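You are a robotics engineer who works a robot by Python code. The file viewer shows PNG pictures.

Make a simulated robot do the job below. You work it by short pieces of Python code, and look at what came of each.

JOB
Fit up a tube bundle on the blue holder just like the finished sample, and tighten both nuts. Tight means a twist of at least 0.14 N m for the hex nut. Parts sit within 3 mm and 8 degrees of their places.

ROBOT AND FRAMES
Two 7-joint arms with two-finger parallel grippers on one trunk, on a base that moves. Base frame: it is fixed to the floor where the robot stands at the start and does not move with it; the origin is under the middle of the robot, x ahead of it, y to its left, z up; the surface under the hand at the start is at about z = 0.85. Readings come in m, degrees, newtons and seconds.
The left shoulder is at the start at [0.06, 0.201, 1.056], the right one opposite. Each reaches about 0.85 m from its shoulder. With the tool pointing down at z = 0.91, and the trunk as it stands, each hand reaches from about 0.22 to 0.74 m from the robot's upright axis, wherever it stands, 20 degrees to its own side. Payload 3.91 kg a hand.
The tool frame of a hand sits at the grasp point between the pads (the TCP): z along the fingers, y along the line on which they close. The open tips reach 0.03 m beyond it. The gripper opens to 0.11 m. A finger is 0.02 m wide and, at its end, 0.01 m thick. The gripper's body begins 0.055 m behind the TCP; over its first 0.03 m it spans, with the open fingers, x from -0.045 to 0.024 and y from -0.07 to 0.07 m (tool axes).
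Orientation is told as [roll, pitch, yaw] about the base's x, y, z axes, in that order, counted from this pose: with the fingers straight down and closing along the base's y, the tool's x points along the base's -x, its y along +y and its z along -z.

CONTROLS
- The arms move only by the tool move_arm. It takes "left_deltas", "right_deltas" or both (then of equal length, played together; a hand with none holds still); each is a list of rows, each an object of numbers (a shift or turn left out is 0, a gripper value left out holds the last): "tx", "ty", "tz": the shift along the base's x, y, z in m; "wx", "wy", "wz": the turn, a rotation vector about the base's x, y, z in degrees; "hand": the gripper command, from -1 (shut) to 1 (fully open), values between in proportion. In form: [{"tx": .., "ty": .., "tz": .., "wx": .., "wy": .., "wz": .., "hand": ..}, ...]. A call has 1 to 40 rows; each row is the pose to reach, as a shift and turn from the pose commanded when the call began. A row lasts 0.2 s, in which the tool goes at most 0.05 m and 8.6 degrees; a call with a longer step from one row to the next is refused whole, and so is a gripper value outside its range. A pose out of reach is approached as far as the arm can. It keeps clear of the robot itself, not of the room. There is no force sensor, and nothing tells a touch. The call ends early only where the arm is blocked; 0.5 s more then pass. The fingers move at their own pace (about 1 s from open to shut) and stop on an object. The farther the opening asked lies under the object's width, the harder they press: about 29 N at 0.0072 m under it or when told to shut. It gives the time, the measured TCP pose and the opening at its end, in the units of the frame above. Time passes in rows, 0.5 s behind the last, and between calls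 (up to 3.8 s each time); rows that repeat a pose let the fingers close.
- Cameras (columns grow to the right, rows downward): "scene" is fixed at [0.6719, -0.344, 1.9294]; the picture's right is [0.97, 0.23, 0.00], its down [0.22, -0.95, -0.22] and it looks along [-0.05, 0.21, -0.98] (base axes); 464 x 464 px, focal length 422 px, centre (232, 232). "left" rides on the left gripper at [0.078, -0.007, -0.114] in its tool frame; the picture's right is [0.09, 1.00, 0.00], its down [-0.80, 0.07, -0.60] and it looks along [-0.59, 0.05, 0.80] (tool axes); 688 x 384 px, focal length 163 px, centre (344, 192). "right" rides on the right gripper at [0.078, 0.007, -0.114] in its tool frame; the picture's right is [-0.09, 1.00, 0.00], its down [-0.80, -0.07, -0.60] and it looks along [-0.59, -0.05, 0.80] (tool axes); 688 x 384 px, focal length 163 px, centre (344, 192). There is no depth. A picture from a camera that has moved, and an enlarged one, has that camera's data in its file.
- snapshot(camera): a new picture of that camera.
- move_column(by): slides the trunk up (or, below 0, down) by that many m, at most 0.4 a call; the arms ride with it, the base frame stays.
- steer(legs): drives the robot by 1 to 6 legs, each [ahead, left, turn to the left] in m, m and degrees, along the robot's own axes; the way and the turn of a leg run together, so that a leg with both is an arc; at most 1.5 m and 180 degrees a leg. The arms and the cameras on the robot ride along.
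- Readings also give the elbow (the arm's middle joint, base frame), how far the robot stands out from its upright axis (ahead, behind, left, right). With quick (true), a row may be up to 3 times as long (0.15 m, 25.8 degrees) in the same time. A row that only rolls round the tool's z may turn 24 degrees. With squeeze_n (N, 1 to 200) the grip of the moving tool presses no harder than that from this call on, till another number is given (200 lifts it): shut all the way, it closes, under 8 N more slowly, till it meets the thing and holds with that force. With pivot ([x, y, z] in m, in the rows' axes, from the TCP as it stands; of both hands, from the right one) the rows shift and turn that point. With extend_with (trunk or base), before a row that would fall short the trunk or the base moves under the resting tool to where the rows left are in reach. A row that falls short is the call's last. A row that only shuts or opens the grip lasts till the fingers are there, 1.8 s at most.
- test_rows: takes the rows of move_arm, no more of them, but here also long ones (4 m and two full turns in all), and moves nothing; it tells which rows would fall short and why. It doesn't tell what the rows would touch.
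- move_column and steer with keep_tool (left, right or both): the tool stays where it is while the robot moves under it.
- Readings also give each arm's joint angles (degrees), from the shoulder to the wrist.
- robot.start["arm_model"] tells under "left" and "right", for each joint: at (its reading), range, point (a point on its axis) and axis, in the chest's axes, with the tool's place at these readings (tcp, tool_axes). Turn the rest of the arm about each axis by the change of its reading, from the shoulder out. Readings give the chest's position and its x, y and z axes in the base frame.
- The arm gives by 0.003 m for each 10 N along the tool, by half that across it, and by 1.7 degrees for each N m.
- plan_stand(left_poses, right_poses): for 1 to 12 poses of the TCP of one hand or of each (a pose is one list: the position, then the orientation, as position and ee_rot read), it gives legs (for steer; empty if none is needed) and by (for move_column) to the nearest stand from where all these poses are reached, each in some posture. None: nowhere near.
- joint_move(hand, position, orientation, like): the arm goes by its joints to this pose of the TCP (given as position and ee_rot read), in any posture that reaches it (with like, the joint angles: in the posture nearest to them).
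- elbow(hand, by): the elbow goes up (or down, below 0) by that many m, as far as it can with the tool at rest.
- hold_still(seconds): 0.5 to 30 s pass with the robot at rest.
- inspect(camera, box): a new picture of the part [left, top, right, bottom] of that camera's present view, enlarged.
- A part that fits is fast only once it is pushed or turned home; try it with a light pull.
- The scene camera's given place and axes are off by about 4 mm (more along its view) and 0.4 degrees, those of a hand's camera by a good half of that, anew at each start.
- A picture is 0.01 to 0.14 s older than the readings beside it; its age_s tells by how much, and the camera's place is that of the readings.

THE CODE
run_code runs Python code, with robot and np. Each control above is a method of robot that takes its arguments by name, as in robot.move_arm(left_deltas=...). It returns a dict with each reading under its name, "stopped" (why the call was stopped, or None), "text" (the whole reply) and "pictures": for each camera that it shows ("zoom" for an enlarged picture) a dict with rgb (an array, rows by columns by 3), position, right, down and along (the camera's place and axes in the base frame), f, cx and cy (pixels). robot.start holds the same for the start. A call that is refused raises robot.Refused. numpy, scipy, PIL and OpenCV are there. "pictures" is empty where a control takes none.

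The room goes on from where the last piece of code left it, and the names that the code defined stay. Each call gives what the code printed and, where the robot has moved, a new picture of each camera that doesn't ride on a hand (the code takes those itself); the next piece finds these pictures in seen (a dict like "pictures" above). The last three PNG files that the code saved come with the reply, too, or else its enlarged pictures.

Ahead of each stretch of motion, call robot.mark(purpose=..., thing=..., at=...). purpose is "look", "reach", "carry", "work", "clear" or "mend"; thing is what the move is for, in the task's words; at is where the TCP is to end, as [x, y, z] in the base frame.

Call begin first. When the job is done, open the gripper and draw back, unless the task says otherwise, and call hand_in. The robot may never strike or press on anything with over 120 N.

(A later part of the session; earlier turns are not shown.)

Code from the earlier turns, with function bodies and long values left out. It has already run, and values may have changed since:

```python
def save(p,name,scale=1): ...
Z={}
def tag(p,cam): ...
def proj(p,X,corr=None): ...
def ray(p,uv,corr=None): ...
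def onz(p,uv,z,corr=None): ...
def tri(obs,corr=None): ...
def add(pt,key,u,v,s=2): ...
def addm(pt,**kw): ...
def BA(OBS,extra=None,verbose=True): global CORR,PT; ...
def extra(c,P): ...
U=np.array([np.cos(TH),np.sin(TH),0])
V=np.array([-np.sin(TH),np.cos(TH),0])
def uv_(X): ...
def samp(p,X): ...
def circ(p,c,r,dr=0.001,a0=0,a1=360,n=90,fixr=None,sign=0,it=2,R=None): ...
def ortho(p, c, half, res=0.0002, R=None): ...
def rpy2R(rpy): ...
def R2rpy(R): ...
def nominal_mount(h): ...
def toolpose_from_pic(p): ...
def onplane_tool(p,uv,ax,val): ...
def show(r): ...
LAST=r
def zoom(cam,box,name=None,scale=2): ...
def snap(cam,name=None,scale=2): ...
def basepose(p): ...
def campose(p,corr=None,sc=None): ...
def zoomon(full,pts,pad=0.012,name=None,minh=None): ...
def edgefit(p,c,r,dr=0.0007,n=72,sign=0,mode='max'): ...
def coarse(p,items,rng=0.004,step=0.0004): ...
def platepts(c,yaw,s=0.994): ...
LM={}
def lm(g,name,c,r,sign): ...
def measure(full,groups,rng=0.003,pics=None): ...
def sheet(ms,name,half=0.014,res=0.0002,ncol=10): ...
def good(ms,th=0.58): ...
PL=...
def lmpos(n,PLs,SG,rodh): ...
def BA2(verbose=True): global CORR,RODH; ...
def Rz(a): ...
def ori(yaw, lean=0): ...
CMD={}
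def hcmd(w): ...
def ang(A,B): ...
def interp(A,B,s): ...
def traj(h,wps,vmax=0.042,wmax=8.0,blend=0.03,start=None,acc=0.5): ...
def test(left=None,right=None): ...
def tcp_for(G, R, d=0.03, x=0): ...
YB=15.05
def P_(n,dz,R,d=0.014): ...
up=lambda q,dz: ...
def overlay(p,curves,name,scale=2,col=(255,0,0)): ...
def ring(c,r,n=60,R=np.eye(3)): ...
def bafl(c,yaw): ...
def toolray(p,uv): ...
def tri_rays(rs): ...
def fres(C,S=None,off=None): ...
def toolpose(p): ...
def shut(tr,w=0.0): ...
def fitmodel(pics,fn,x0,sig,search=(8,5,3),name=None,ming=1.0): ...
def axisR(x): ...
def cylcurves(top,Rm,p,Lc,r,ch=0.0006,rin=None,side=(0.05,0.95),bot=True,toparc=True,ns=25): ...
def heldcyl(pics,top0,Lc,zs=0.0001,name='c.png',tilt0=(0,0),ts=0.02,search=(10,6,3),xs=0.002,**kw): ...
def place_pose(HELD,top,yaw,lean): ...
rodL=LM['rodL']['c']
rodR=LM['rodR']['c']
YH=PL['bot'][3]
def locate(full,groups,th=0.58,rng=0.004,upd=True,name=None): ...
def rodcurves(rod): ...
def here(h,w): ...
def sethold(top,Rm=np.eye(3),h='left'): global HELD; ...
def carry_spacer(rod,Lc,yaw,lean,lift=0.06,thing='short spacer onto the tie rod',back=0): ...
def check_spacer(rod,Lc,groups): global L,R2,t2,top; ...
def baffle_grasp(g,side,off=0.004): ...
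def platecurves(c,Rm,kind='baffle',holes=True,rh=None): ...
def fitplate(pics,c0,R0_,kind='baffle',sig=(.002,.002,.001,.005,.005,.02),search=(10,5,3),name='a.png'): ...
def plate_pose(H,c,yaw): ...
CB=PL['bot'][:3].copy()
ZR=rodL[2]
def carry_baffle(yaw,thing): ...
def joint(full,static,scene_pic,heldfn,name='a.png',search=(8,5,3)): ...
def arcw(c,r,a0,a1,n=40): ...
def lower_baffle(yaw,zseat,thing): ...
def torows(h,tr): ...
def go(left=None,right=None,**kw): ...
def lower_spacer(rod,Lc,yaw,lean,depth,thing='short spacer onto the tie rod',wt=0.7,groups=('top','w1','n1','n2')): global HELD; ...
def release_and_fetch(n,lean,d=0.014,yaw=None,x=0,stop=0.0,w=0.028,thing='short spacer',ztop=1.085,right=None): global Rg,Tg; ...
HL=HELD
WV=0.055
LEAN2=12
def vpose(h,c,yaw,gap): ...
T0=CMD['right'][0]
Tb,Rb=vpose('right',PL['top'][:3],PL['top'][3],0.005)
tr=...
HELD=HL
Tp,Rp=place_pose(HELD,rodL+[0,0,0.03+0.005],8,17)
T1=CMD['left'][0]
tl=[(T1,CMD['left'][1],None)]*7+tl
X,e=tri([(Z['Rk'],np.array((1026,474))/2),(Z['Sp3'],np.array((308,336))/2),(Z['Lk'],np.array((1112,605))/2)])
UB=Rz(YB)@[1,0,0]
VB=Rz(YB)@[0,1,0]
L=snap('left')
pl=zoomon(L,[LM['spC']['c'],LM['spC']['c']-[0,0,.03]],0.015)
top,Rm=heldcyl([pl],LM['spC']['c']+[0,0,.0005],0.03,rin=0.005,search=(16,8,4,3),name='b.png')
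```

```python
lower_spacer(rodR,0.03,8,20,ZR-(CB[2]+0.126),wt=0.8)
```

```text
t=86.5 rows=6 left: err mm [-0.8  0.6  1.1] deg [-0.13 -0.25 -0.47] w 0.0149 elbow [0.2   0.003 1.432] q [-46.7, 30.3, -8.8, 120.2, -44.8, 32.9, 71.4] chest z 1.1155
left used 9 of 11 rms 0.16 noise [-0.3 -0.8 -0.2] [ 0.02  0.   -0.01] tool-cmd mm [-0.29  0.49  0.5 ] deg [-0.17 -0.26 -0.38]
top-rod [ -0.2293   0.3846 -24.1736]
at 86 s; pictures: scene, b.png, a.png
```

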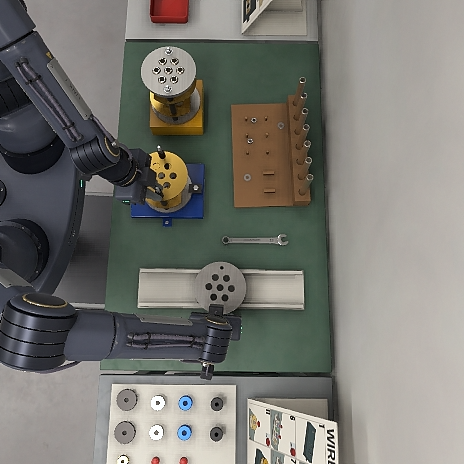

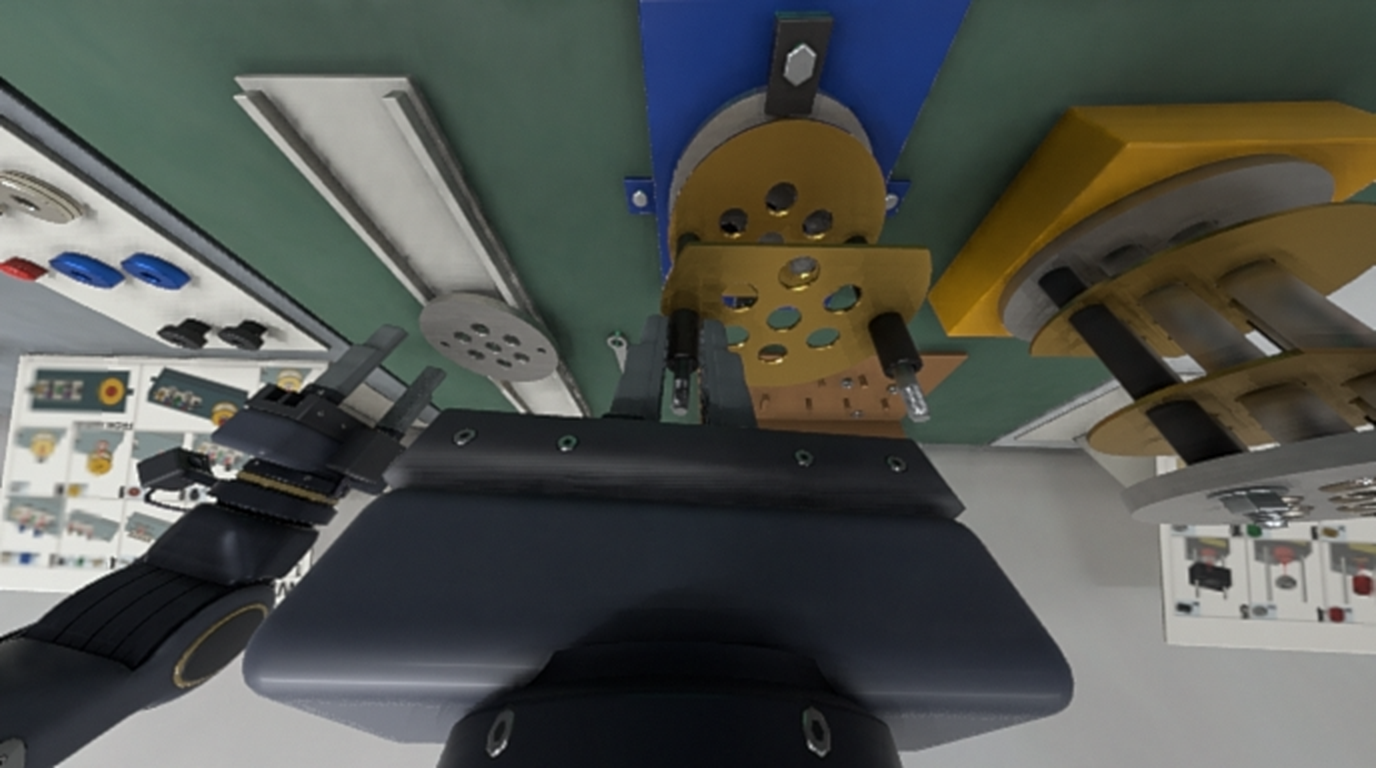

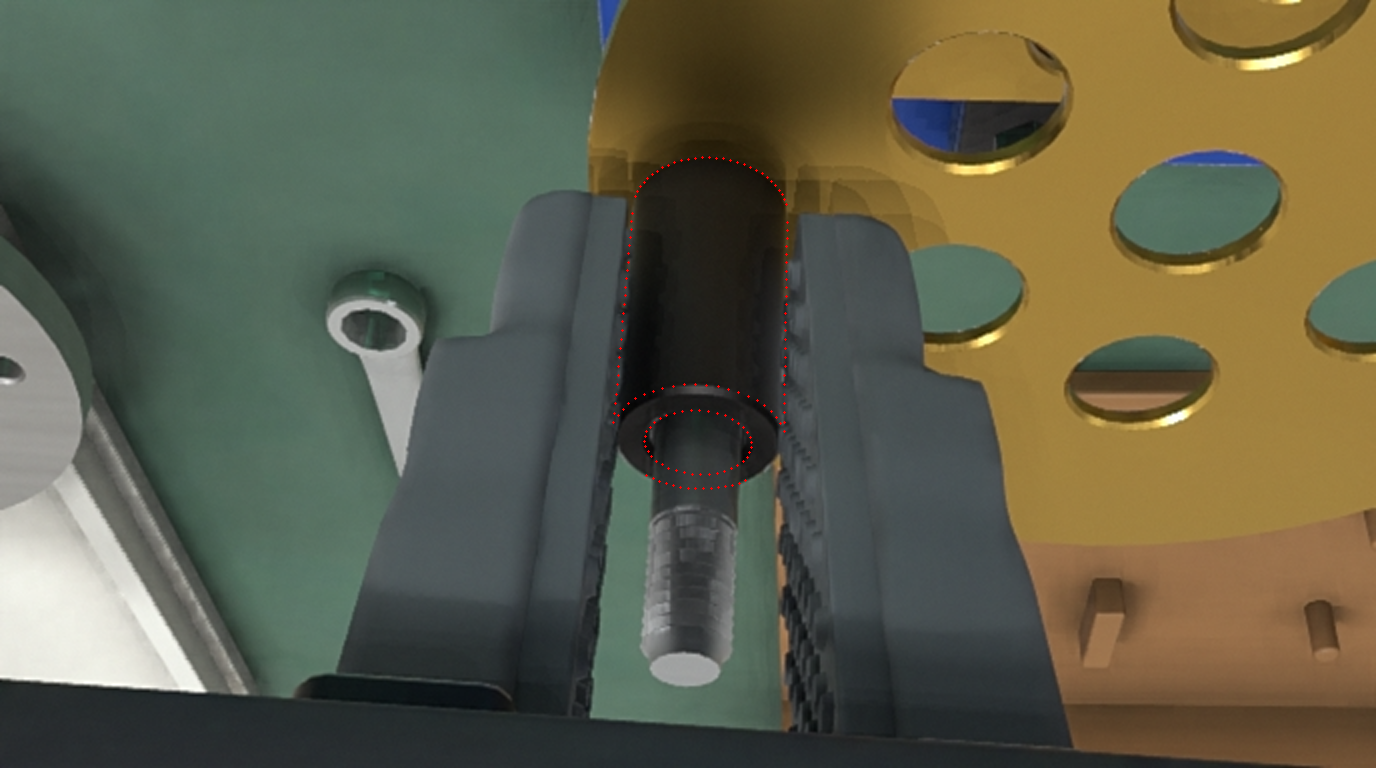

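```python
for c,y in ((PL['top'][:3],PL['top'][3]),(PL['top'][:3]+[0,0,.17],PL['top'][3]),(np.r_[CB[:2],1.06],YH),(np.r_[CB[:2],1.0124],YH)):
    ql=vpose('left',c,y,-0.0045);qr=vpose('right',c,y,-0.0045)
    test(left=[(ql[0]+[0,0,.03],ql[1],WV),(*ql,WV)],right=[(qr[0]+[0,0,.03],qr[1],WV),(*qr,WV)])
```

```text
every row is in reach
every row is in reach
every row is in reach
every row is in reach
at 86 s; pictures: scene
```

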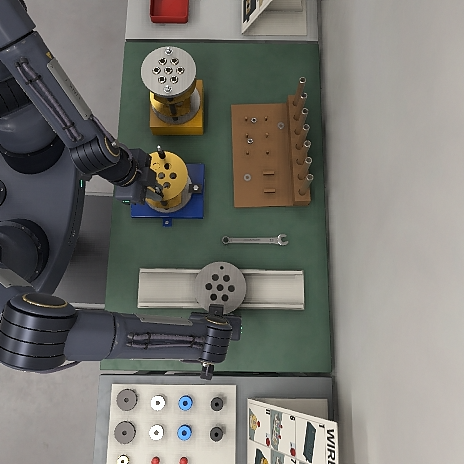

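```python
T0=CMD['left'][0]
robot.mark(purpose='clear',thing='spacer on the tie rod',at=T0.tolist())
go(left=here('left',0.028))
Tb,Rb=vpose('left',PL['top'][:3],PL['top'][3],0.005)
tl=traj('left',[dict(T=np.r_[T0[:2],1.085],b=0.02,w=WV),dict(T=np.r_[Tb[:2]+0.015*V[:2],1.075],R=ori(-65,LEAN2),b=0.06),dict(T=Tb+[0,0,0.032],R=Rb)])
robot.mark(purpose='reach',thing='top tube sheet',at=Tb.tolist())
go(left=tl)
L=snap('left','a.png');R=snap('right','b.png')
locate(L,['top']);locate(R,['top']);
S=snap('scene'); zoomon(S,[np.r_[CB[:2],0.97]],0.1,'c.png');
```

```text
t=87.2 rows=1 left: err mm [0.2 1.3 1.5] deg [-0.13 -0.25 -0.47] w 0.0288 elbow [0.196 0.005 1.434] q [-46.6, 30.2, -8.8, 120.2, -44.6, 33.1, 71.2] chest z 1.1156
t=91.0 rows=16 left: err mm [ 0.6 -1.   1.4] deg [-0.11  0.08 -0.12] w 0.0545 elbow [ 0.385 -0.042  1.255] q [-17.9, 71.2, 20.3, 61.6, -31.7, 56.7, -46.8] chest z 1.1163
left used 6 of 8 rms 0.31 noise [ 0.7 -0.2 -0.3] [-0.    0.01 -0.01] tool-cmd mm [ 0.22 -0.15  0.24] deg [-0.18  0.07 -0.17]
right used 0 of 8 rms None noise [0. 0. 0.] [0. 0. 0.] tool-cmd mm [ 0.14 -0.06 -0.52] deg [ 0.05 -0.24  0.13]
at 91 s; pictures: scene, a.png, b.png, c.png
```

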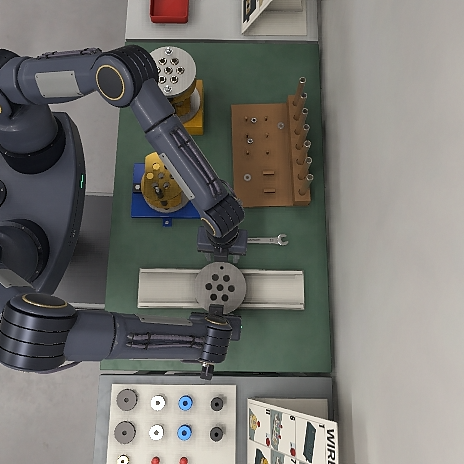

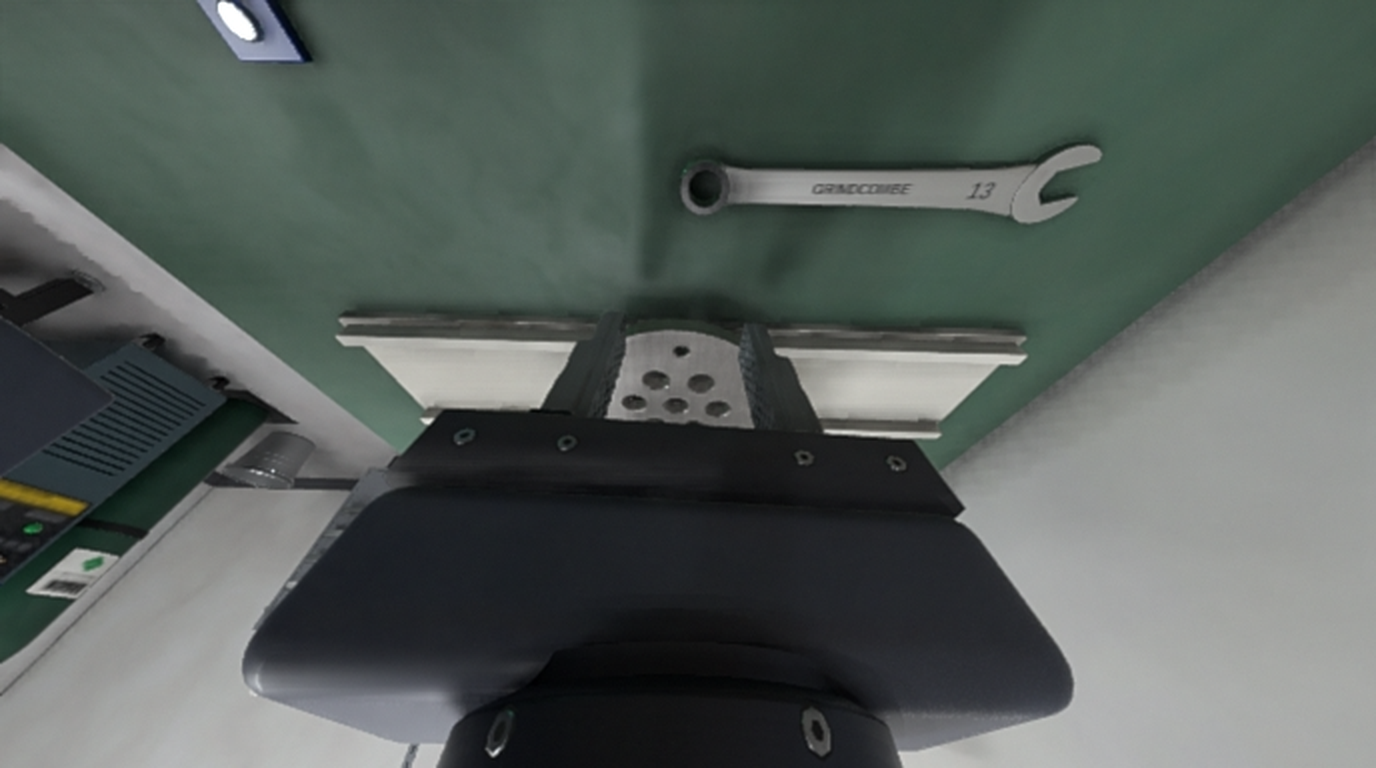

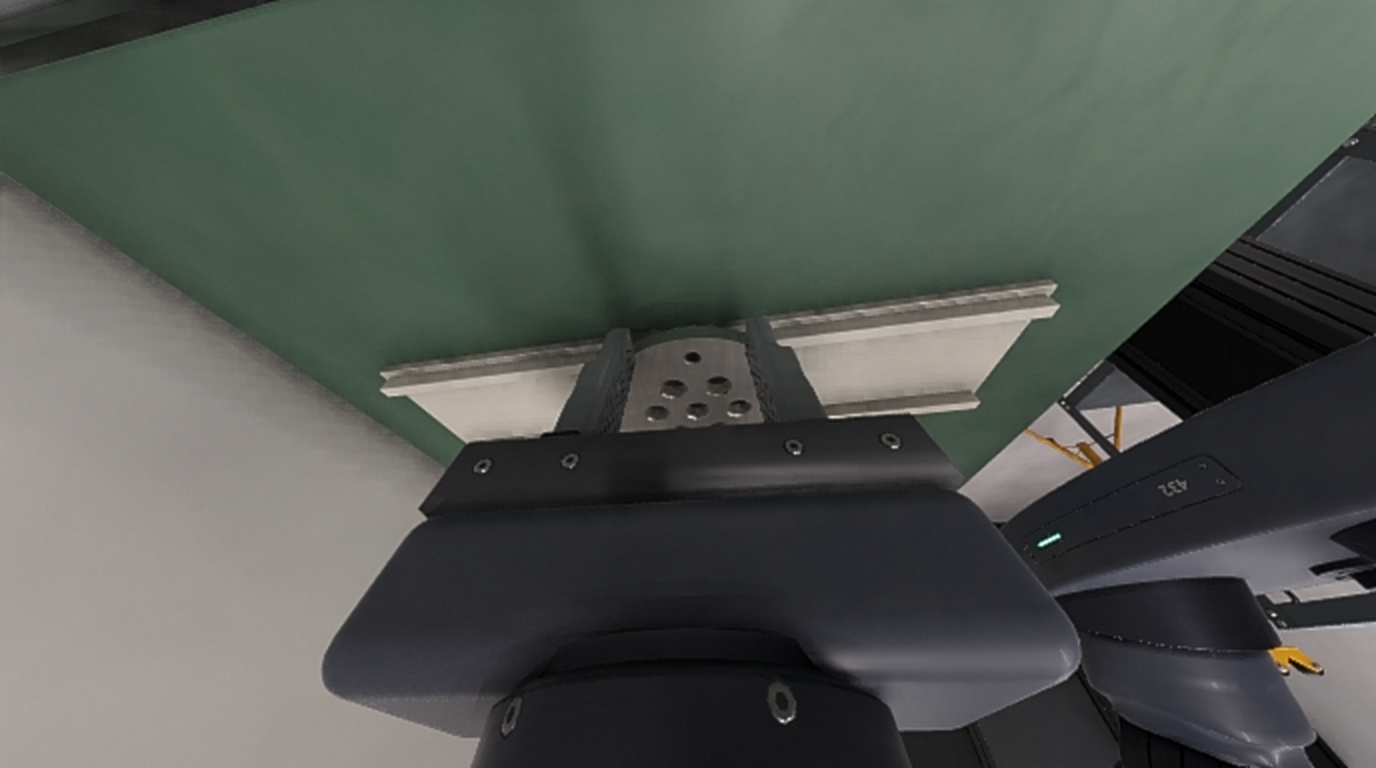

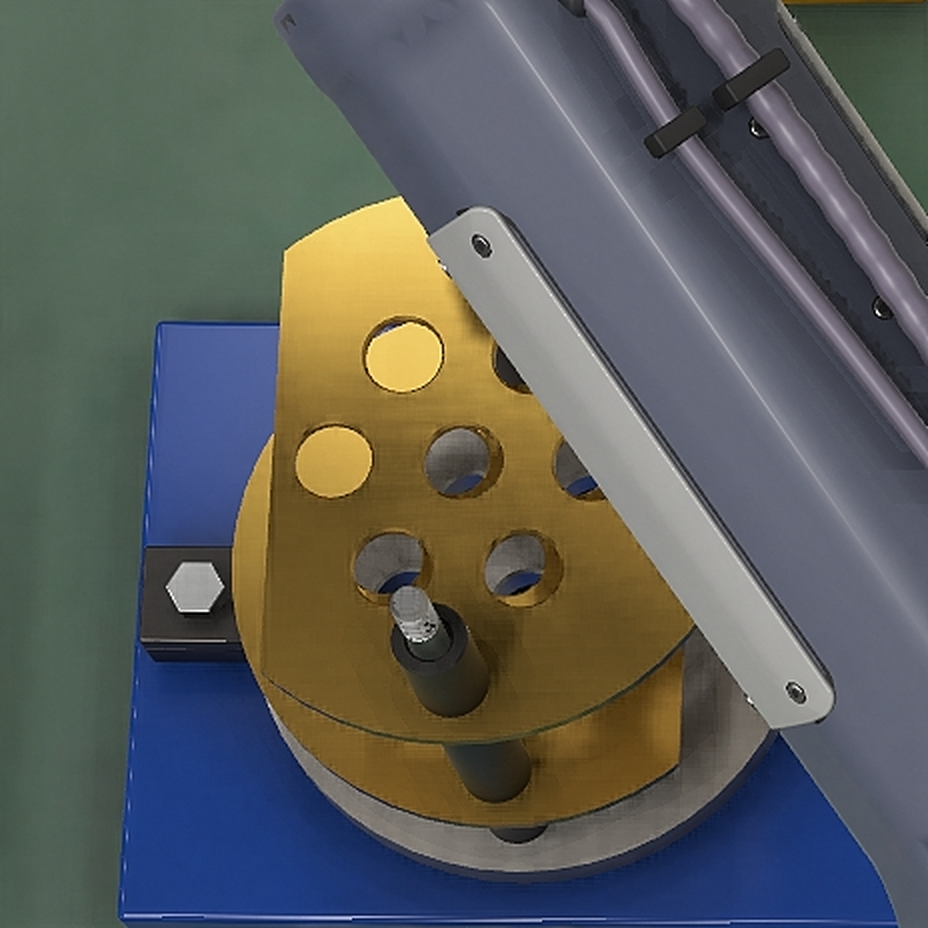

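```python
ps=zoomon(S,ring(PL['top'][:3],0.065),0.003)
ct,Rt=fitplate([ps],PL['top'][:3],Rz(PL['top'][3]),'sheet',sig=(.001,.001,.00005,.0005,.0005,.02),search=(5,3),name=None)
for full,nm in ((L,'a.png'),(R,'b.png')):
    s=1 if full['cam']=='left' else -1
    p=zoomon(full,[ct+s*0.065*V,ct-s*0.0*V,ct+0.04*U+s*0.05*V,ct-0.04*U+s*0.05*V],0.008)
    joint(full,[(p,[arcw(ct,0.065,PL['top'][3]+90*s-28,PL['top'][3]+90*s+28,60)]+platecurves(ct,Rt,'sheet')[1:])],None,None,name=nm,search=(14,8,5,3))
```

```text
plate shift mm [ 0.01  0.02 -0.01] rot [-0.   -0.    0.03] sd [0.04 0.04 0.05] [0.03 0.03 0.1 ] (197, 320)
joint: tool-cmd [-0.02  0.03 -0.06] sd [0.16 0.16 0.17] (177, 240)
joint: tool-cmd [ 0.26  0.3  -1.11] sd [0.16 0.16 0.18] (174, 240)
at 91 s; pictures: a.png, b.png
```

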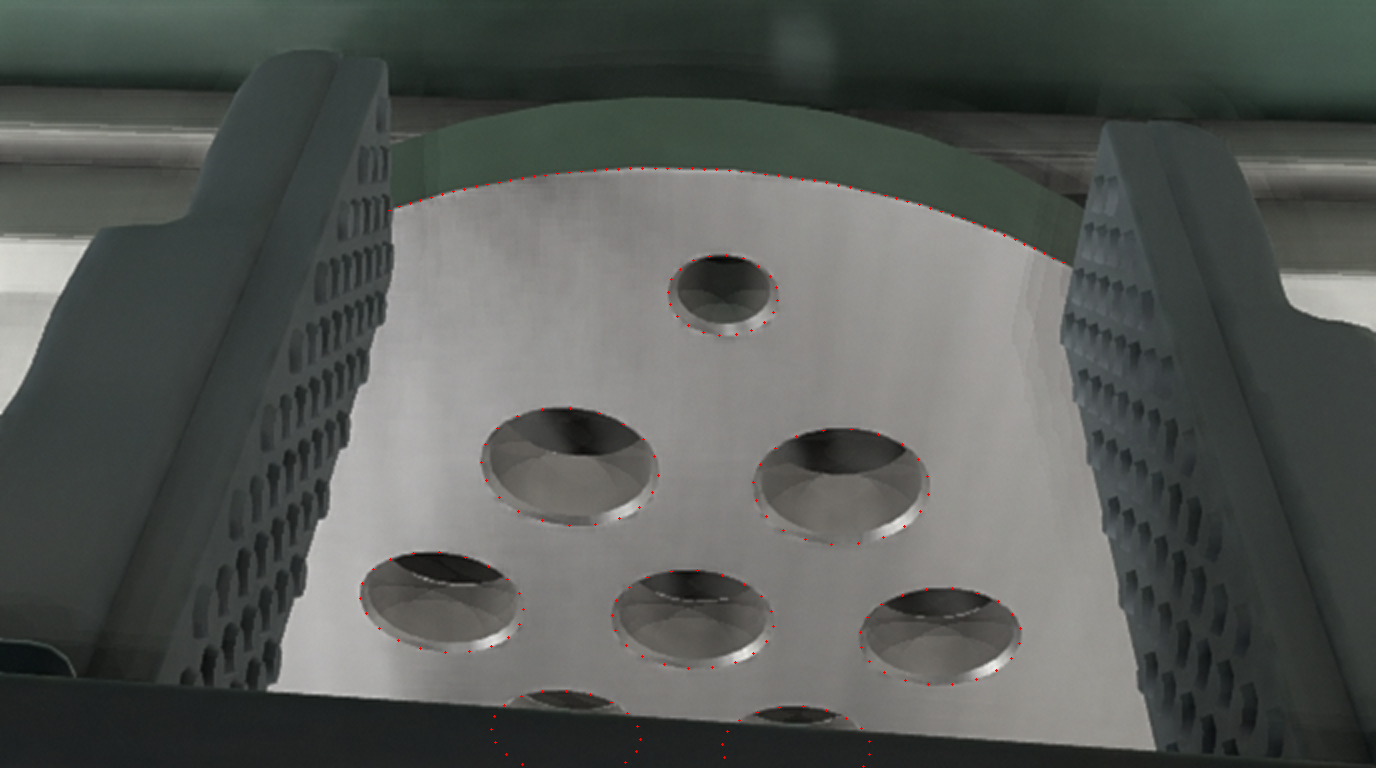

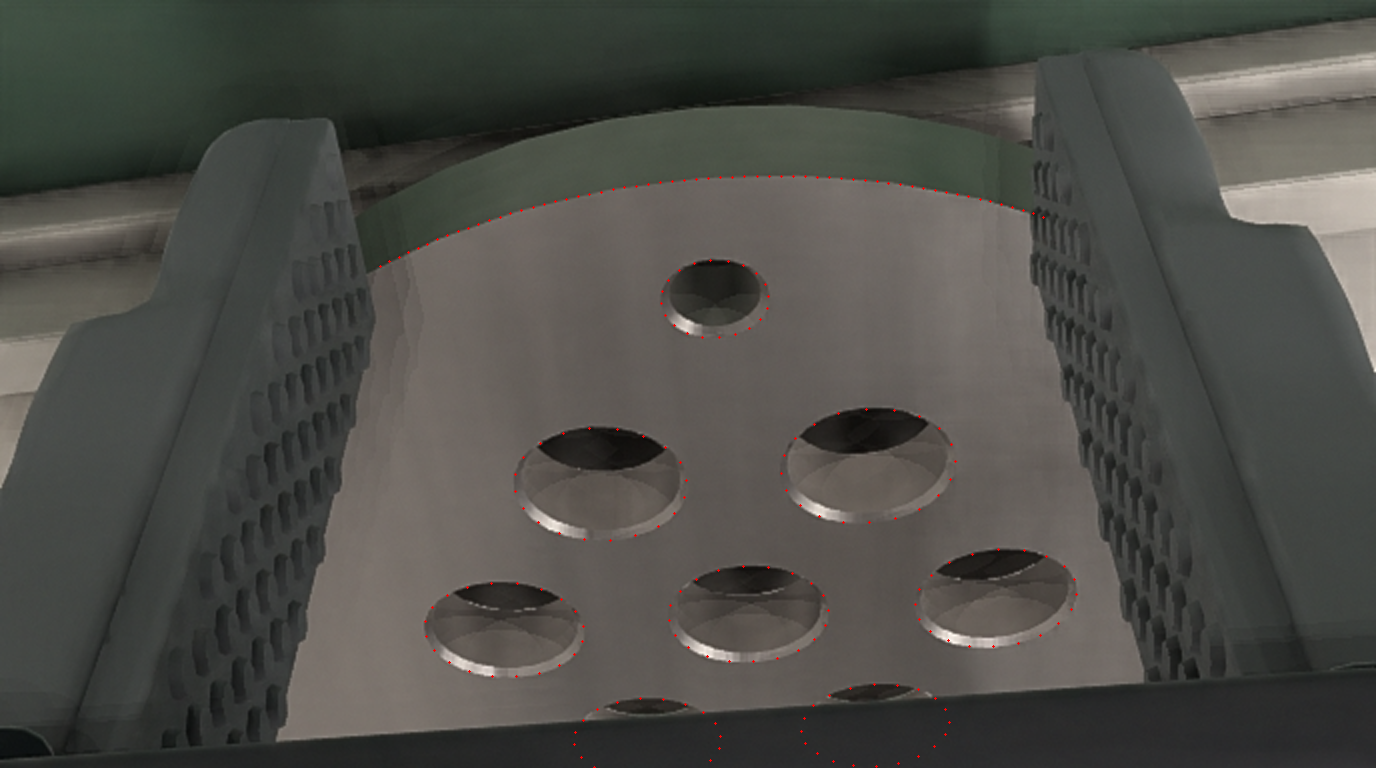

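```python
YT=PL['top'][3]; DEL=0.0045
trs={}
for h in ('left','right'):
    Ta,Ra=vpose(h,ct,YT,0.005); Tb,_=vpose(h,ct,YT,-DEL)
    T0,R0_=CMD[h]
    trs[h]=[(T0+(Ta-T0)*s,interp(R0_,Ra,min(1,s*2)),WV) for s in (0.2,0.55,0.87,1.0)]+[(Ta+(Tb-Ta)*s,Ra,WV) for s in (0.3,0.55,0.8,1.0)]
robot.mark(purpose='reach',thing='top tube sheet',at=trs['right'][-1][0].tolist())
go(**trs,squeeze_n=200)
def sheet_view(c,Rm,upd=False,names=('a.png','b.png'),sig=(.002,.002,.001,.005,.005,.02),search=(8,5,3),scene=True):
    global L,R,S
    L=snap('left');R=snap('right');S=snap('scene'); out={}
    if scene:
        ps=zoomon(S,ring(c,0.065),0.004); c,Rm=fitplate([ps],c,Rm,'sheet',sig=sig,search=search,name='c.png')
    for full,nm in zip((L,R),names):
        h=full['cam']; s=1 if h=='left' else -1; y=np.degrees(np.arctan2(Rm[1,0],Rm[0,0])); keep=list(CMD[h])
        p=zoomon(full,[c+s*0.065*V,c,c+0.04*U+s*0.05*V,c-0.04*U+s*0.05*V],0.008)
        joint(full,[(p,[c+arcw(np.zeros(3),0.065,90*s-24,90*s+24,60)@Rm.T]+platecurves(c,Rm,'sheet')[1:])],None,None,name=nm,search=(16,8,5,3))
        T,Rr=CMD[h]; out[h]=(T,Rr); CMD[h]=keep
        print(h,'lower rim point in tool',np.round(Rr.T@(c+Rm@np.array([0,s*0.0589,-0.01])-T)*1000,2),'deflection along plate axis',round(float(s*(T-keep[0])@Rm[:,1]*1000),2))
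    return c,Rm,out
c1,Rm1,o1=sheet_view(ct,Rt,sig=(.002,.002,.00005,.0005,.0005,.02))
```

```text
t=92.9 rows=8 left: err mm [-0.5  3.6  0.2] deg [ 0.17  0.22 -0.14] w 0.0554 elbow [ 0.388 -0.054  1.236] q [-18.1, 75.1, 19.2, 60.1, -32.4, 54.4, -46.8] chest z 1.1163
t=92.9 rows=8 right: err mm [-0.5 -5.6  1.5] deg [-0.37 -0.25 -0.74] w 0.0553 elbow [ 0.318 -0.489  1.312] q [6.8, 49.7, -9.1, 82.2, -1.7, 45.8, -99.3] chest z 1.1163
plate shift mm [ 0.04 -0.03 -0.01] rot [-0.   -0.   -0.25] sd [0.04 0.04 0.05] [0.03 0.03 0.11] (186, 320)
joint: tool-cmd [-0.3   4.53 -0.09] sd [0.14 0.13 0.23] (118, 240)
left lower rim point in tool [-9.97 -0.02 20.89] deflection along plate axis 4.52
joint: tool-cmd [-0.28 -4.64  1.18] sd [0.15 0.13 0.24] (113, 240)
right lower rim point in tool [-9.69 -0.54 22.1 ] deflection along plate axis 4.54
at 93 s; pictures: scene, c.png, a.png, b.png
```

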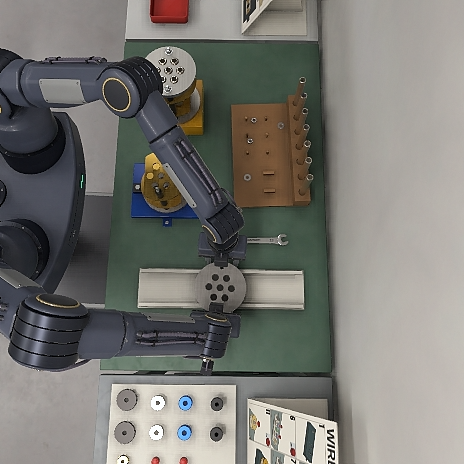

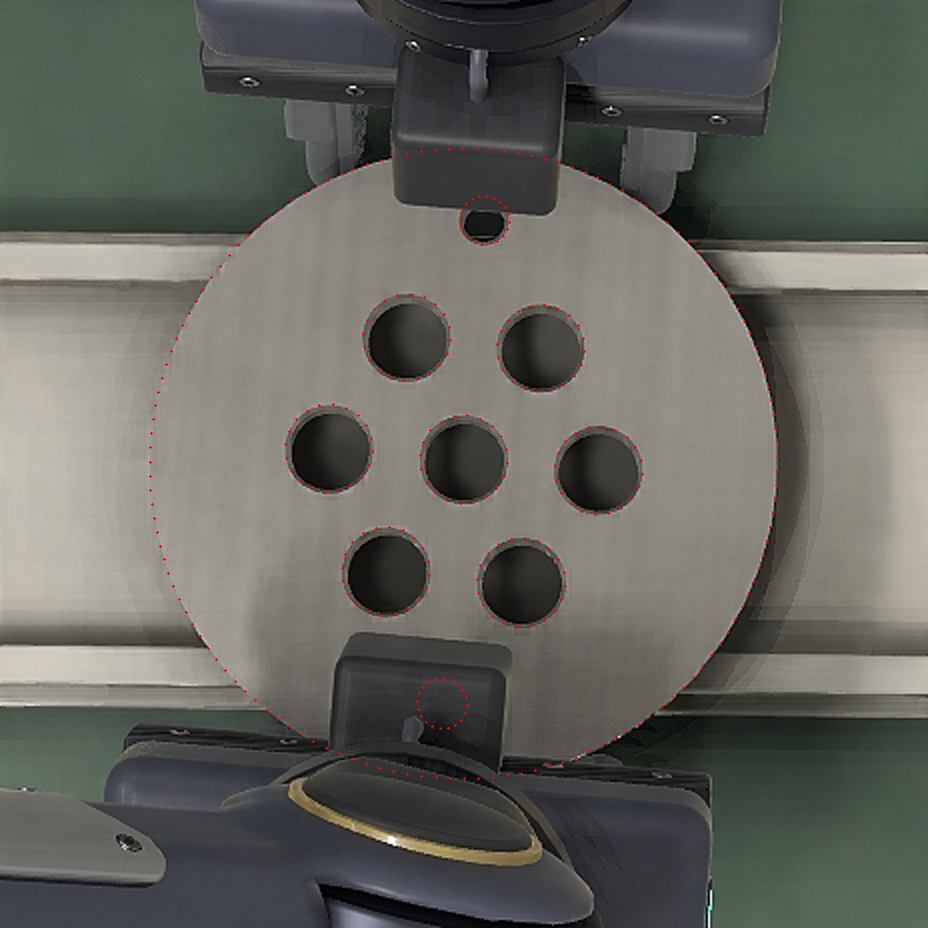

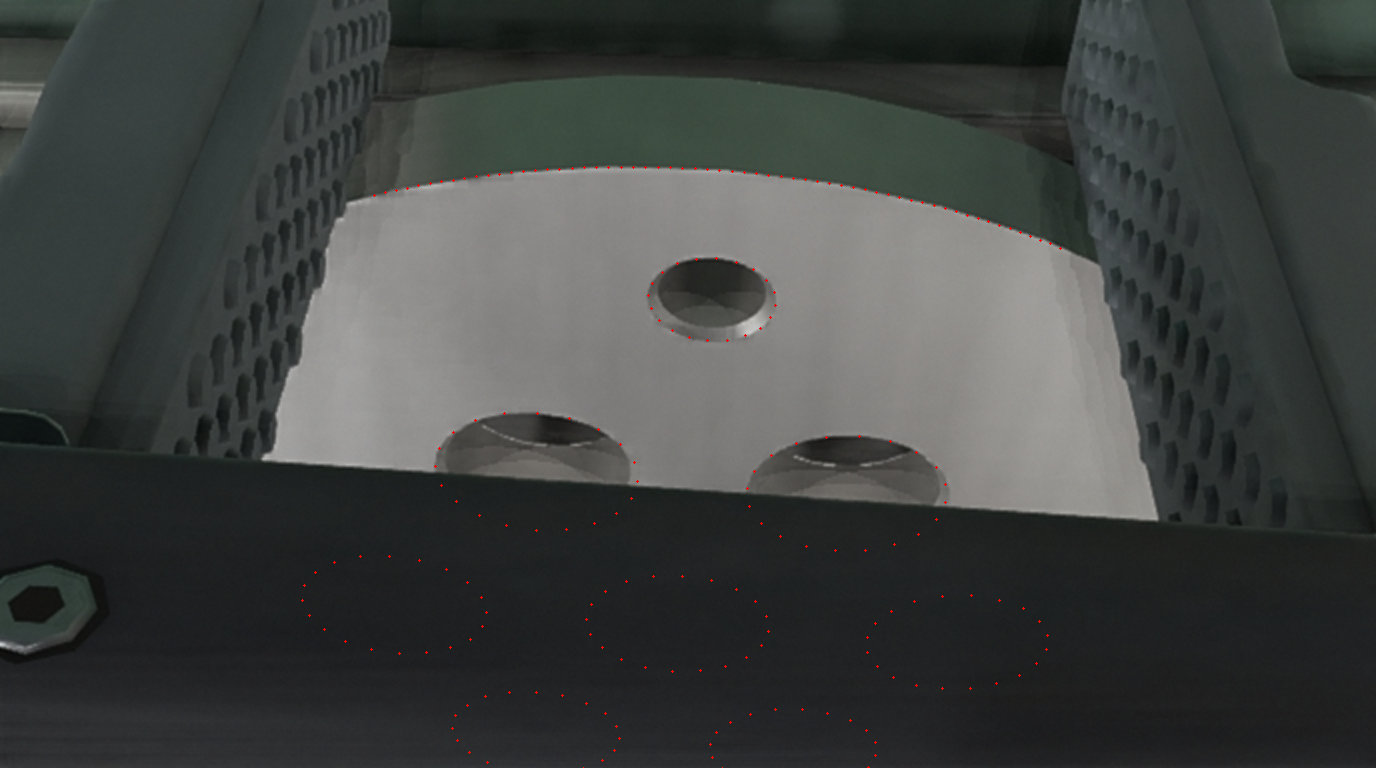

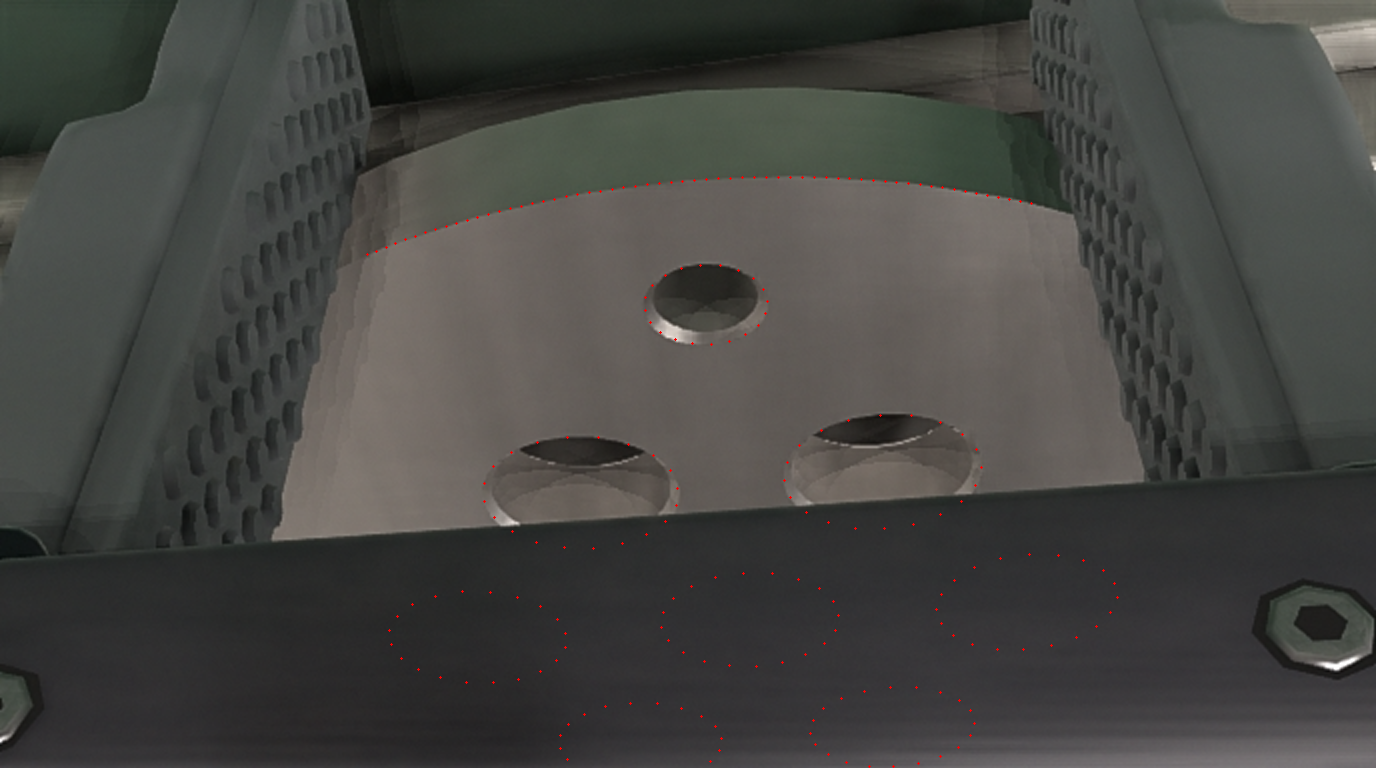

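```python
def both(c,Rm,wps,**kw):
    rel={h:(Rm.T@(CMD[h][0]-c),Rm.T@CMD[h][1]) for h in ('left','right')}
    tr=traj(None,wps,start=(c,Rm),**kw)
    return {h:[(T+R@rel[h][0],R@rel[h][1],None) for T,R,_ in tr] for h in rel}
trs=both(c1,Rm1,[dict(T=c1+[0,0,0.015],v=0.005)])
robot.mark(purpose='carry',thing='top tube sheet',at=trs['right'][-1][0].tolist())
go(**trs)
c2,Rm2,o2=sheet_view(c1+[0,0,0.0137],Rm1,sig=(.002,.002,.001,.002,.002,.02))
```

```text
t=94.1 rows=4 left: err mm [-0.4  3.4 -1.6] deg [ 0.36  0.26 -0.14] w 0.0555 elbow [ 0.386 -0.052  1.24 ] q [-18.6, 73.7, 19.3, 60.4, -32.1, 55.6, -46.3] chest z 1.1166
t=94.1 rows=4 right: err mm [ 1.4 -4.6 -0.8] deg [-0.61  0.   -0.28] w 0.0554 elbow [ 0.313 -0.49   1.319] q [6.1, 48.3, -9.1, 82.0, -2.1, 47.8, -98.9] chest z 1.1166
plate shift mm [ 0.1  -0.35 -1.31] rot [-0.01 -0.    0.56] sd [0.04 0.06 0.48] [0.11 0.11 0.1 ] (195, 320)
joint: tool-cmd [-0.47  3.57 -2.82] sd [0.14 0.13 0.24] (108, 240)
left lower rim point in tool [-9.52 -0.31 20.63] deflection along plate axis 3.6
joint: tool-cmd [ 0.78 -5.49 -0.34] sd [0.15 0.13 0.25] (100, 240)
right lower rim point in tool [-10.16  -0.5   23.26] deflection along plate axis 5.54
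at 94 s; pictures: scene, c.png, a.png, b.png
```

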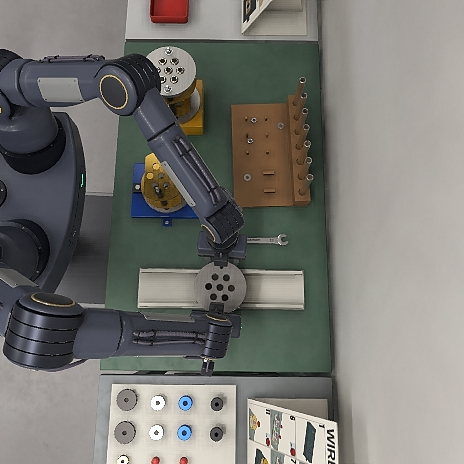

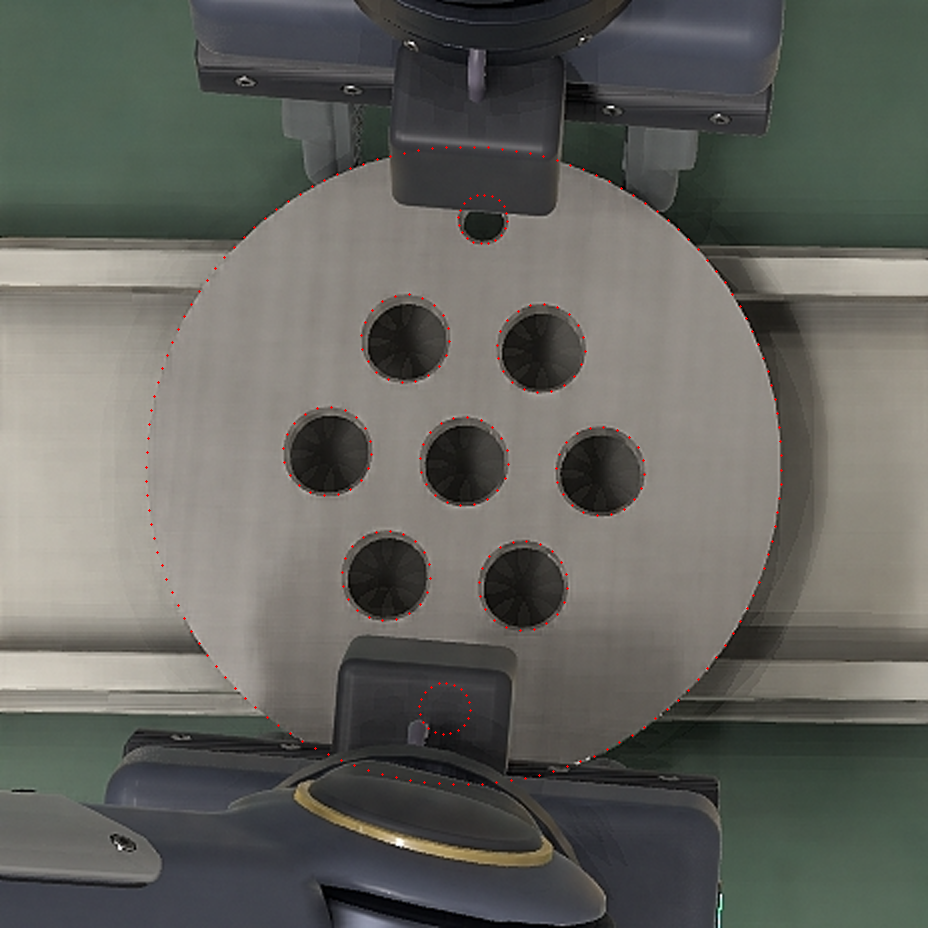

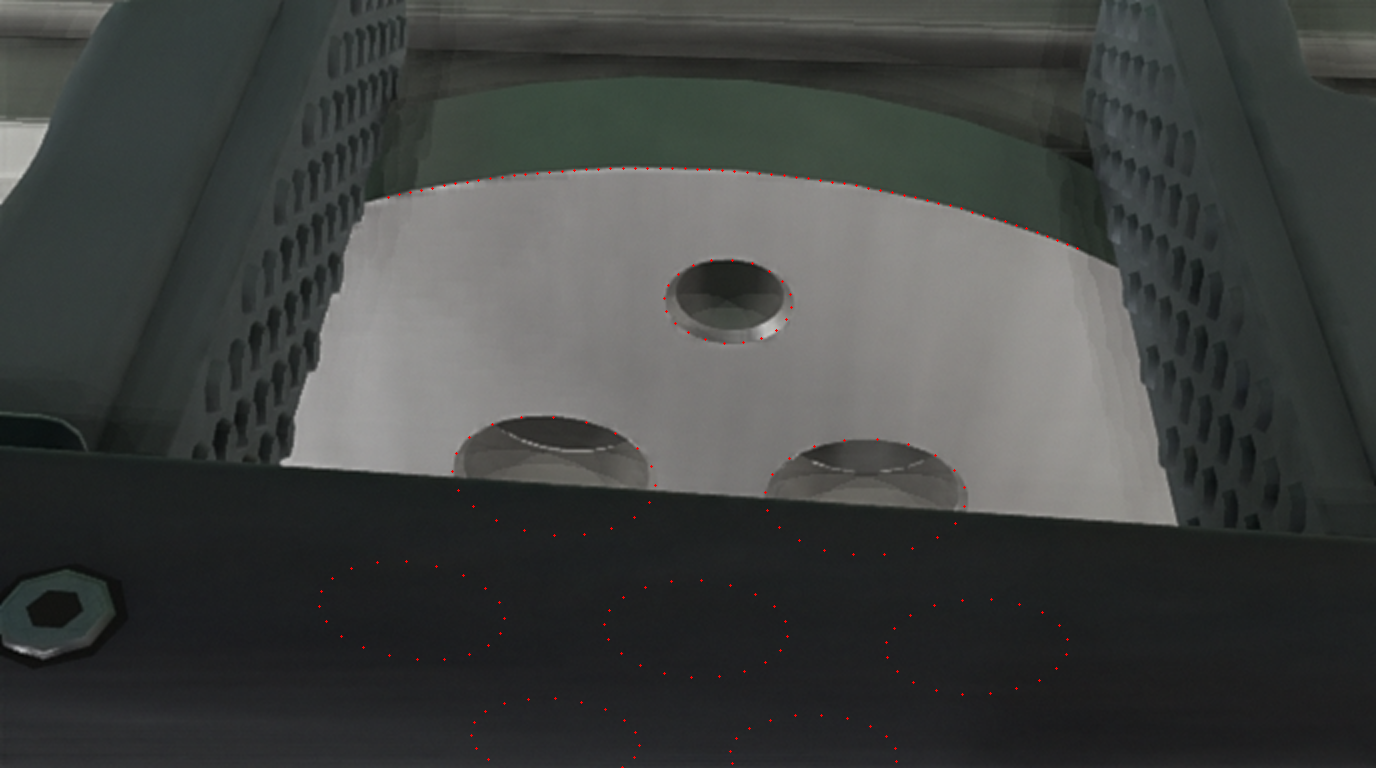

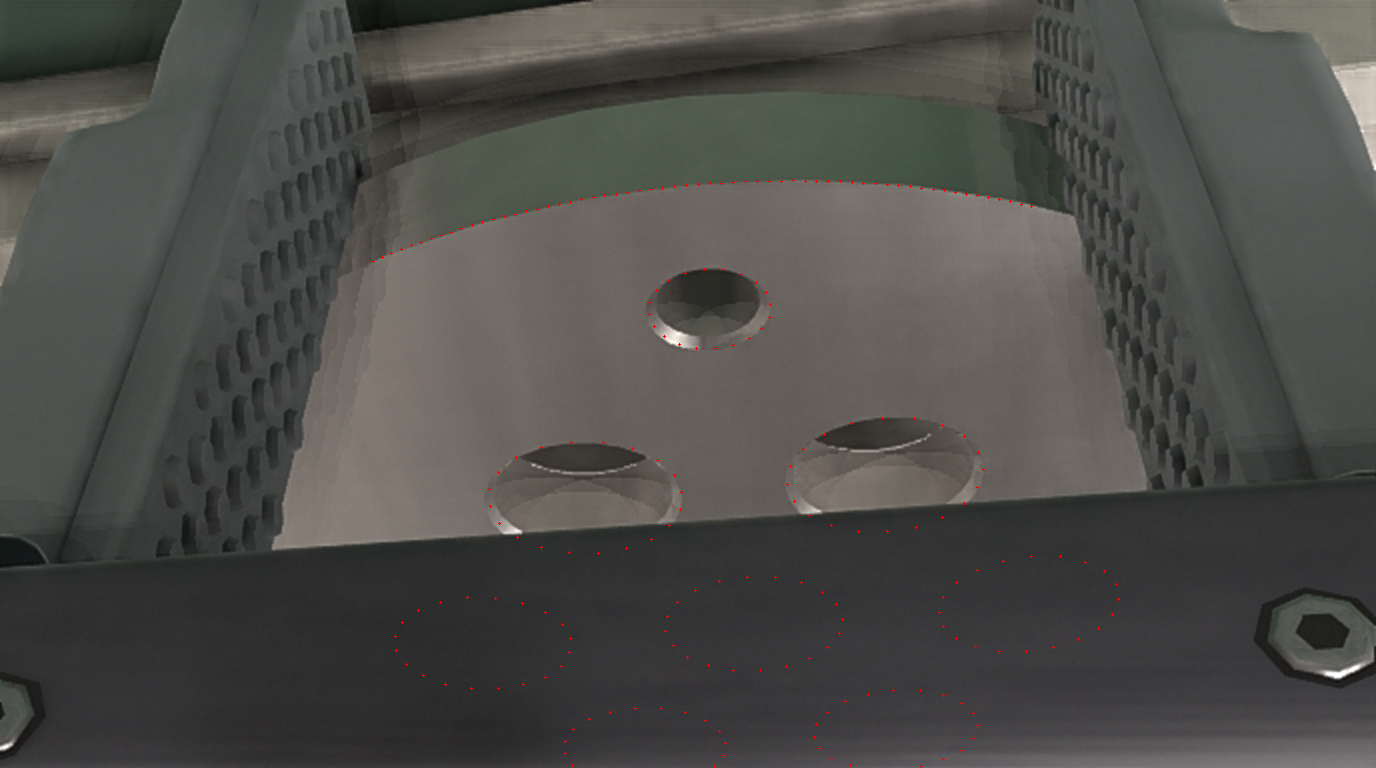

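```python
ce=np.r_[CB[:2],ZR+0.010+0.006]
trs=both(c2,Rm2,[dict(T=np.r_[c2[:2],1.068],b=0.07),dict(T=np.r_[ce[:2],1.066],R=Rz(YH),b=0.015),dict(T=ce,v=0.008)],vmax=0.022,acc=0.35)
print(len(trs['left']))
robot.mark(purpose='carry',thing='top tube sheet onto the tie rods',at=trs['right'][-1][0].tolist())
go(**trs)
c3,Rm3,o3=sheet_view(ce,Rz(YH),sig=(.002,.002,.001,.002,.002,.02),search=(16,10,5,3))
```

```text
25
t=99.4 rows=25 left: err mm [-1.7  4.7 -1. ] deg [0.39 0.49 0.29] w 0.0555 elbow [0.193 0.146 1.411] q [8.7, 18.6, 25.4, 113.4, -20.4, 53.7, -59.6] chest z 1.1158
t=99.4 rows=25 right: err mm [ 1.5 -3.5  0.3] deg [-0.68  0.25 -0.24] w 0.0555 elbow [ 0.204 -0.403  1.428] q [-32.6, 28.5, -4.6, 105.9, -6.7, 50.5, -58.5] chest z 1.1158
plate shift mm [ 0.18 -0.39  1.15] rot [ 0.06 -0.05 -0.01] sd [0.14 0.2  0.53] [0.1  0.1  0.13] (129, 320)
joint: tool-cmd [-0.38  1.76 -1.56] sd [0.14 0.13 0.24] (93, 240)
left lower rim point in tool [-8.19 -0.11 20.39] deflection along plate axis 1.8
joint: tool-cmd [ 0.71 -4.15  0.72] sd [0.15 0.13 0.21] (123, 240)
right lower rim point in tool [-8.52 -0.71 22.85] deflection along plate axis 4.2
at 99 s; pictures: scene, c.png, a.png, b.png
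```

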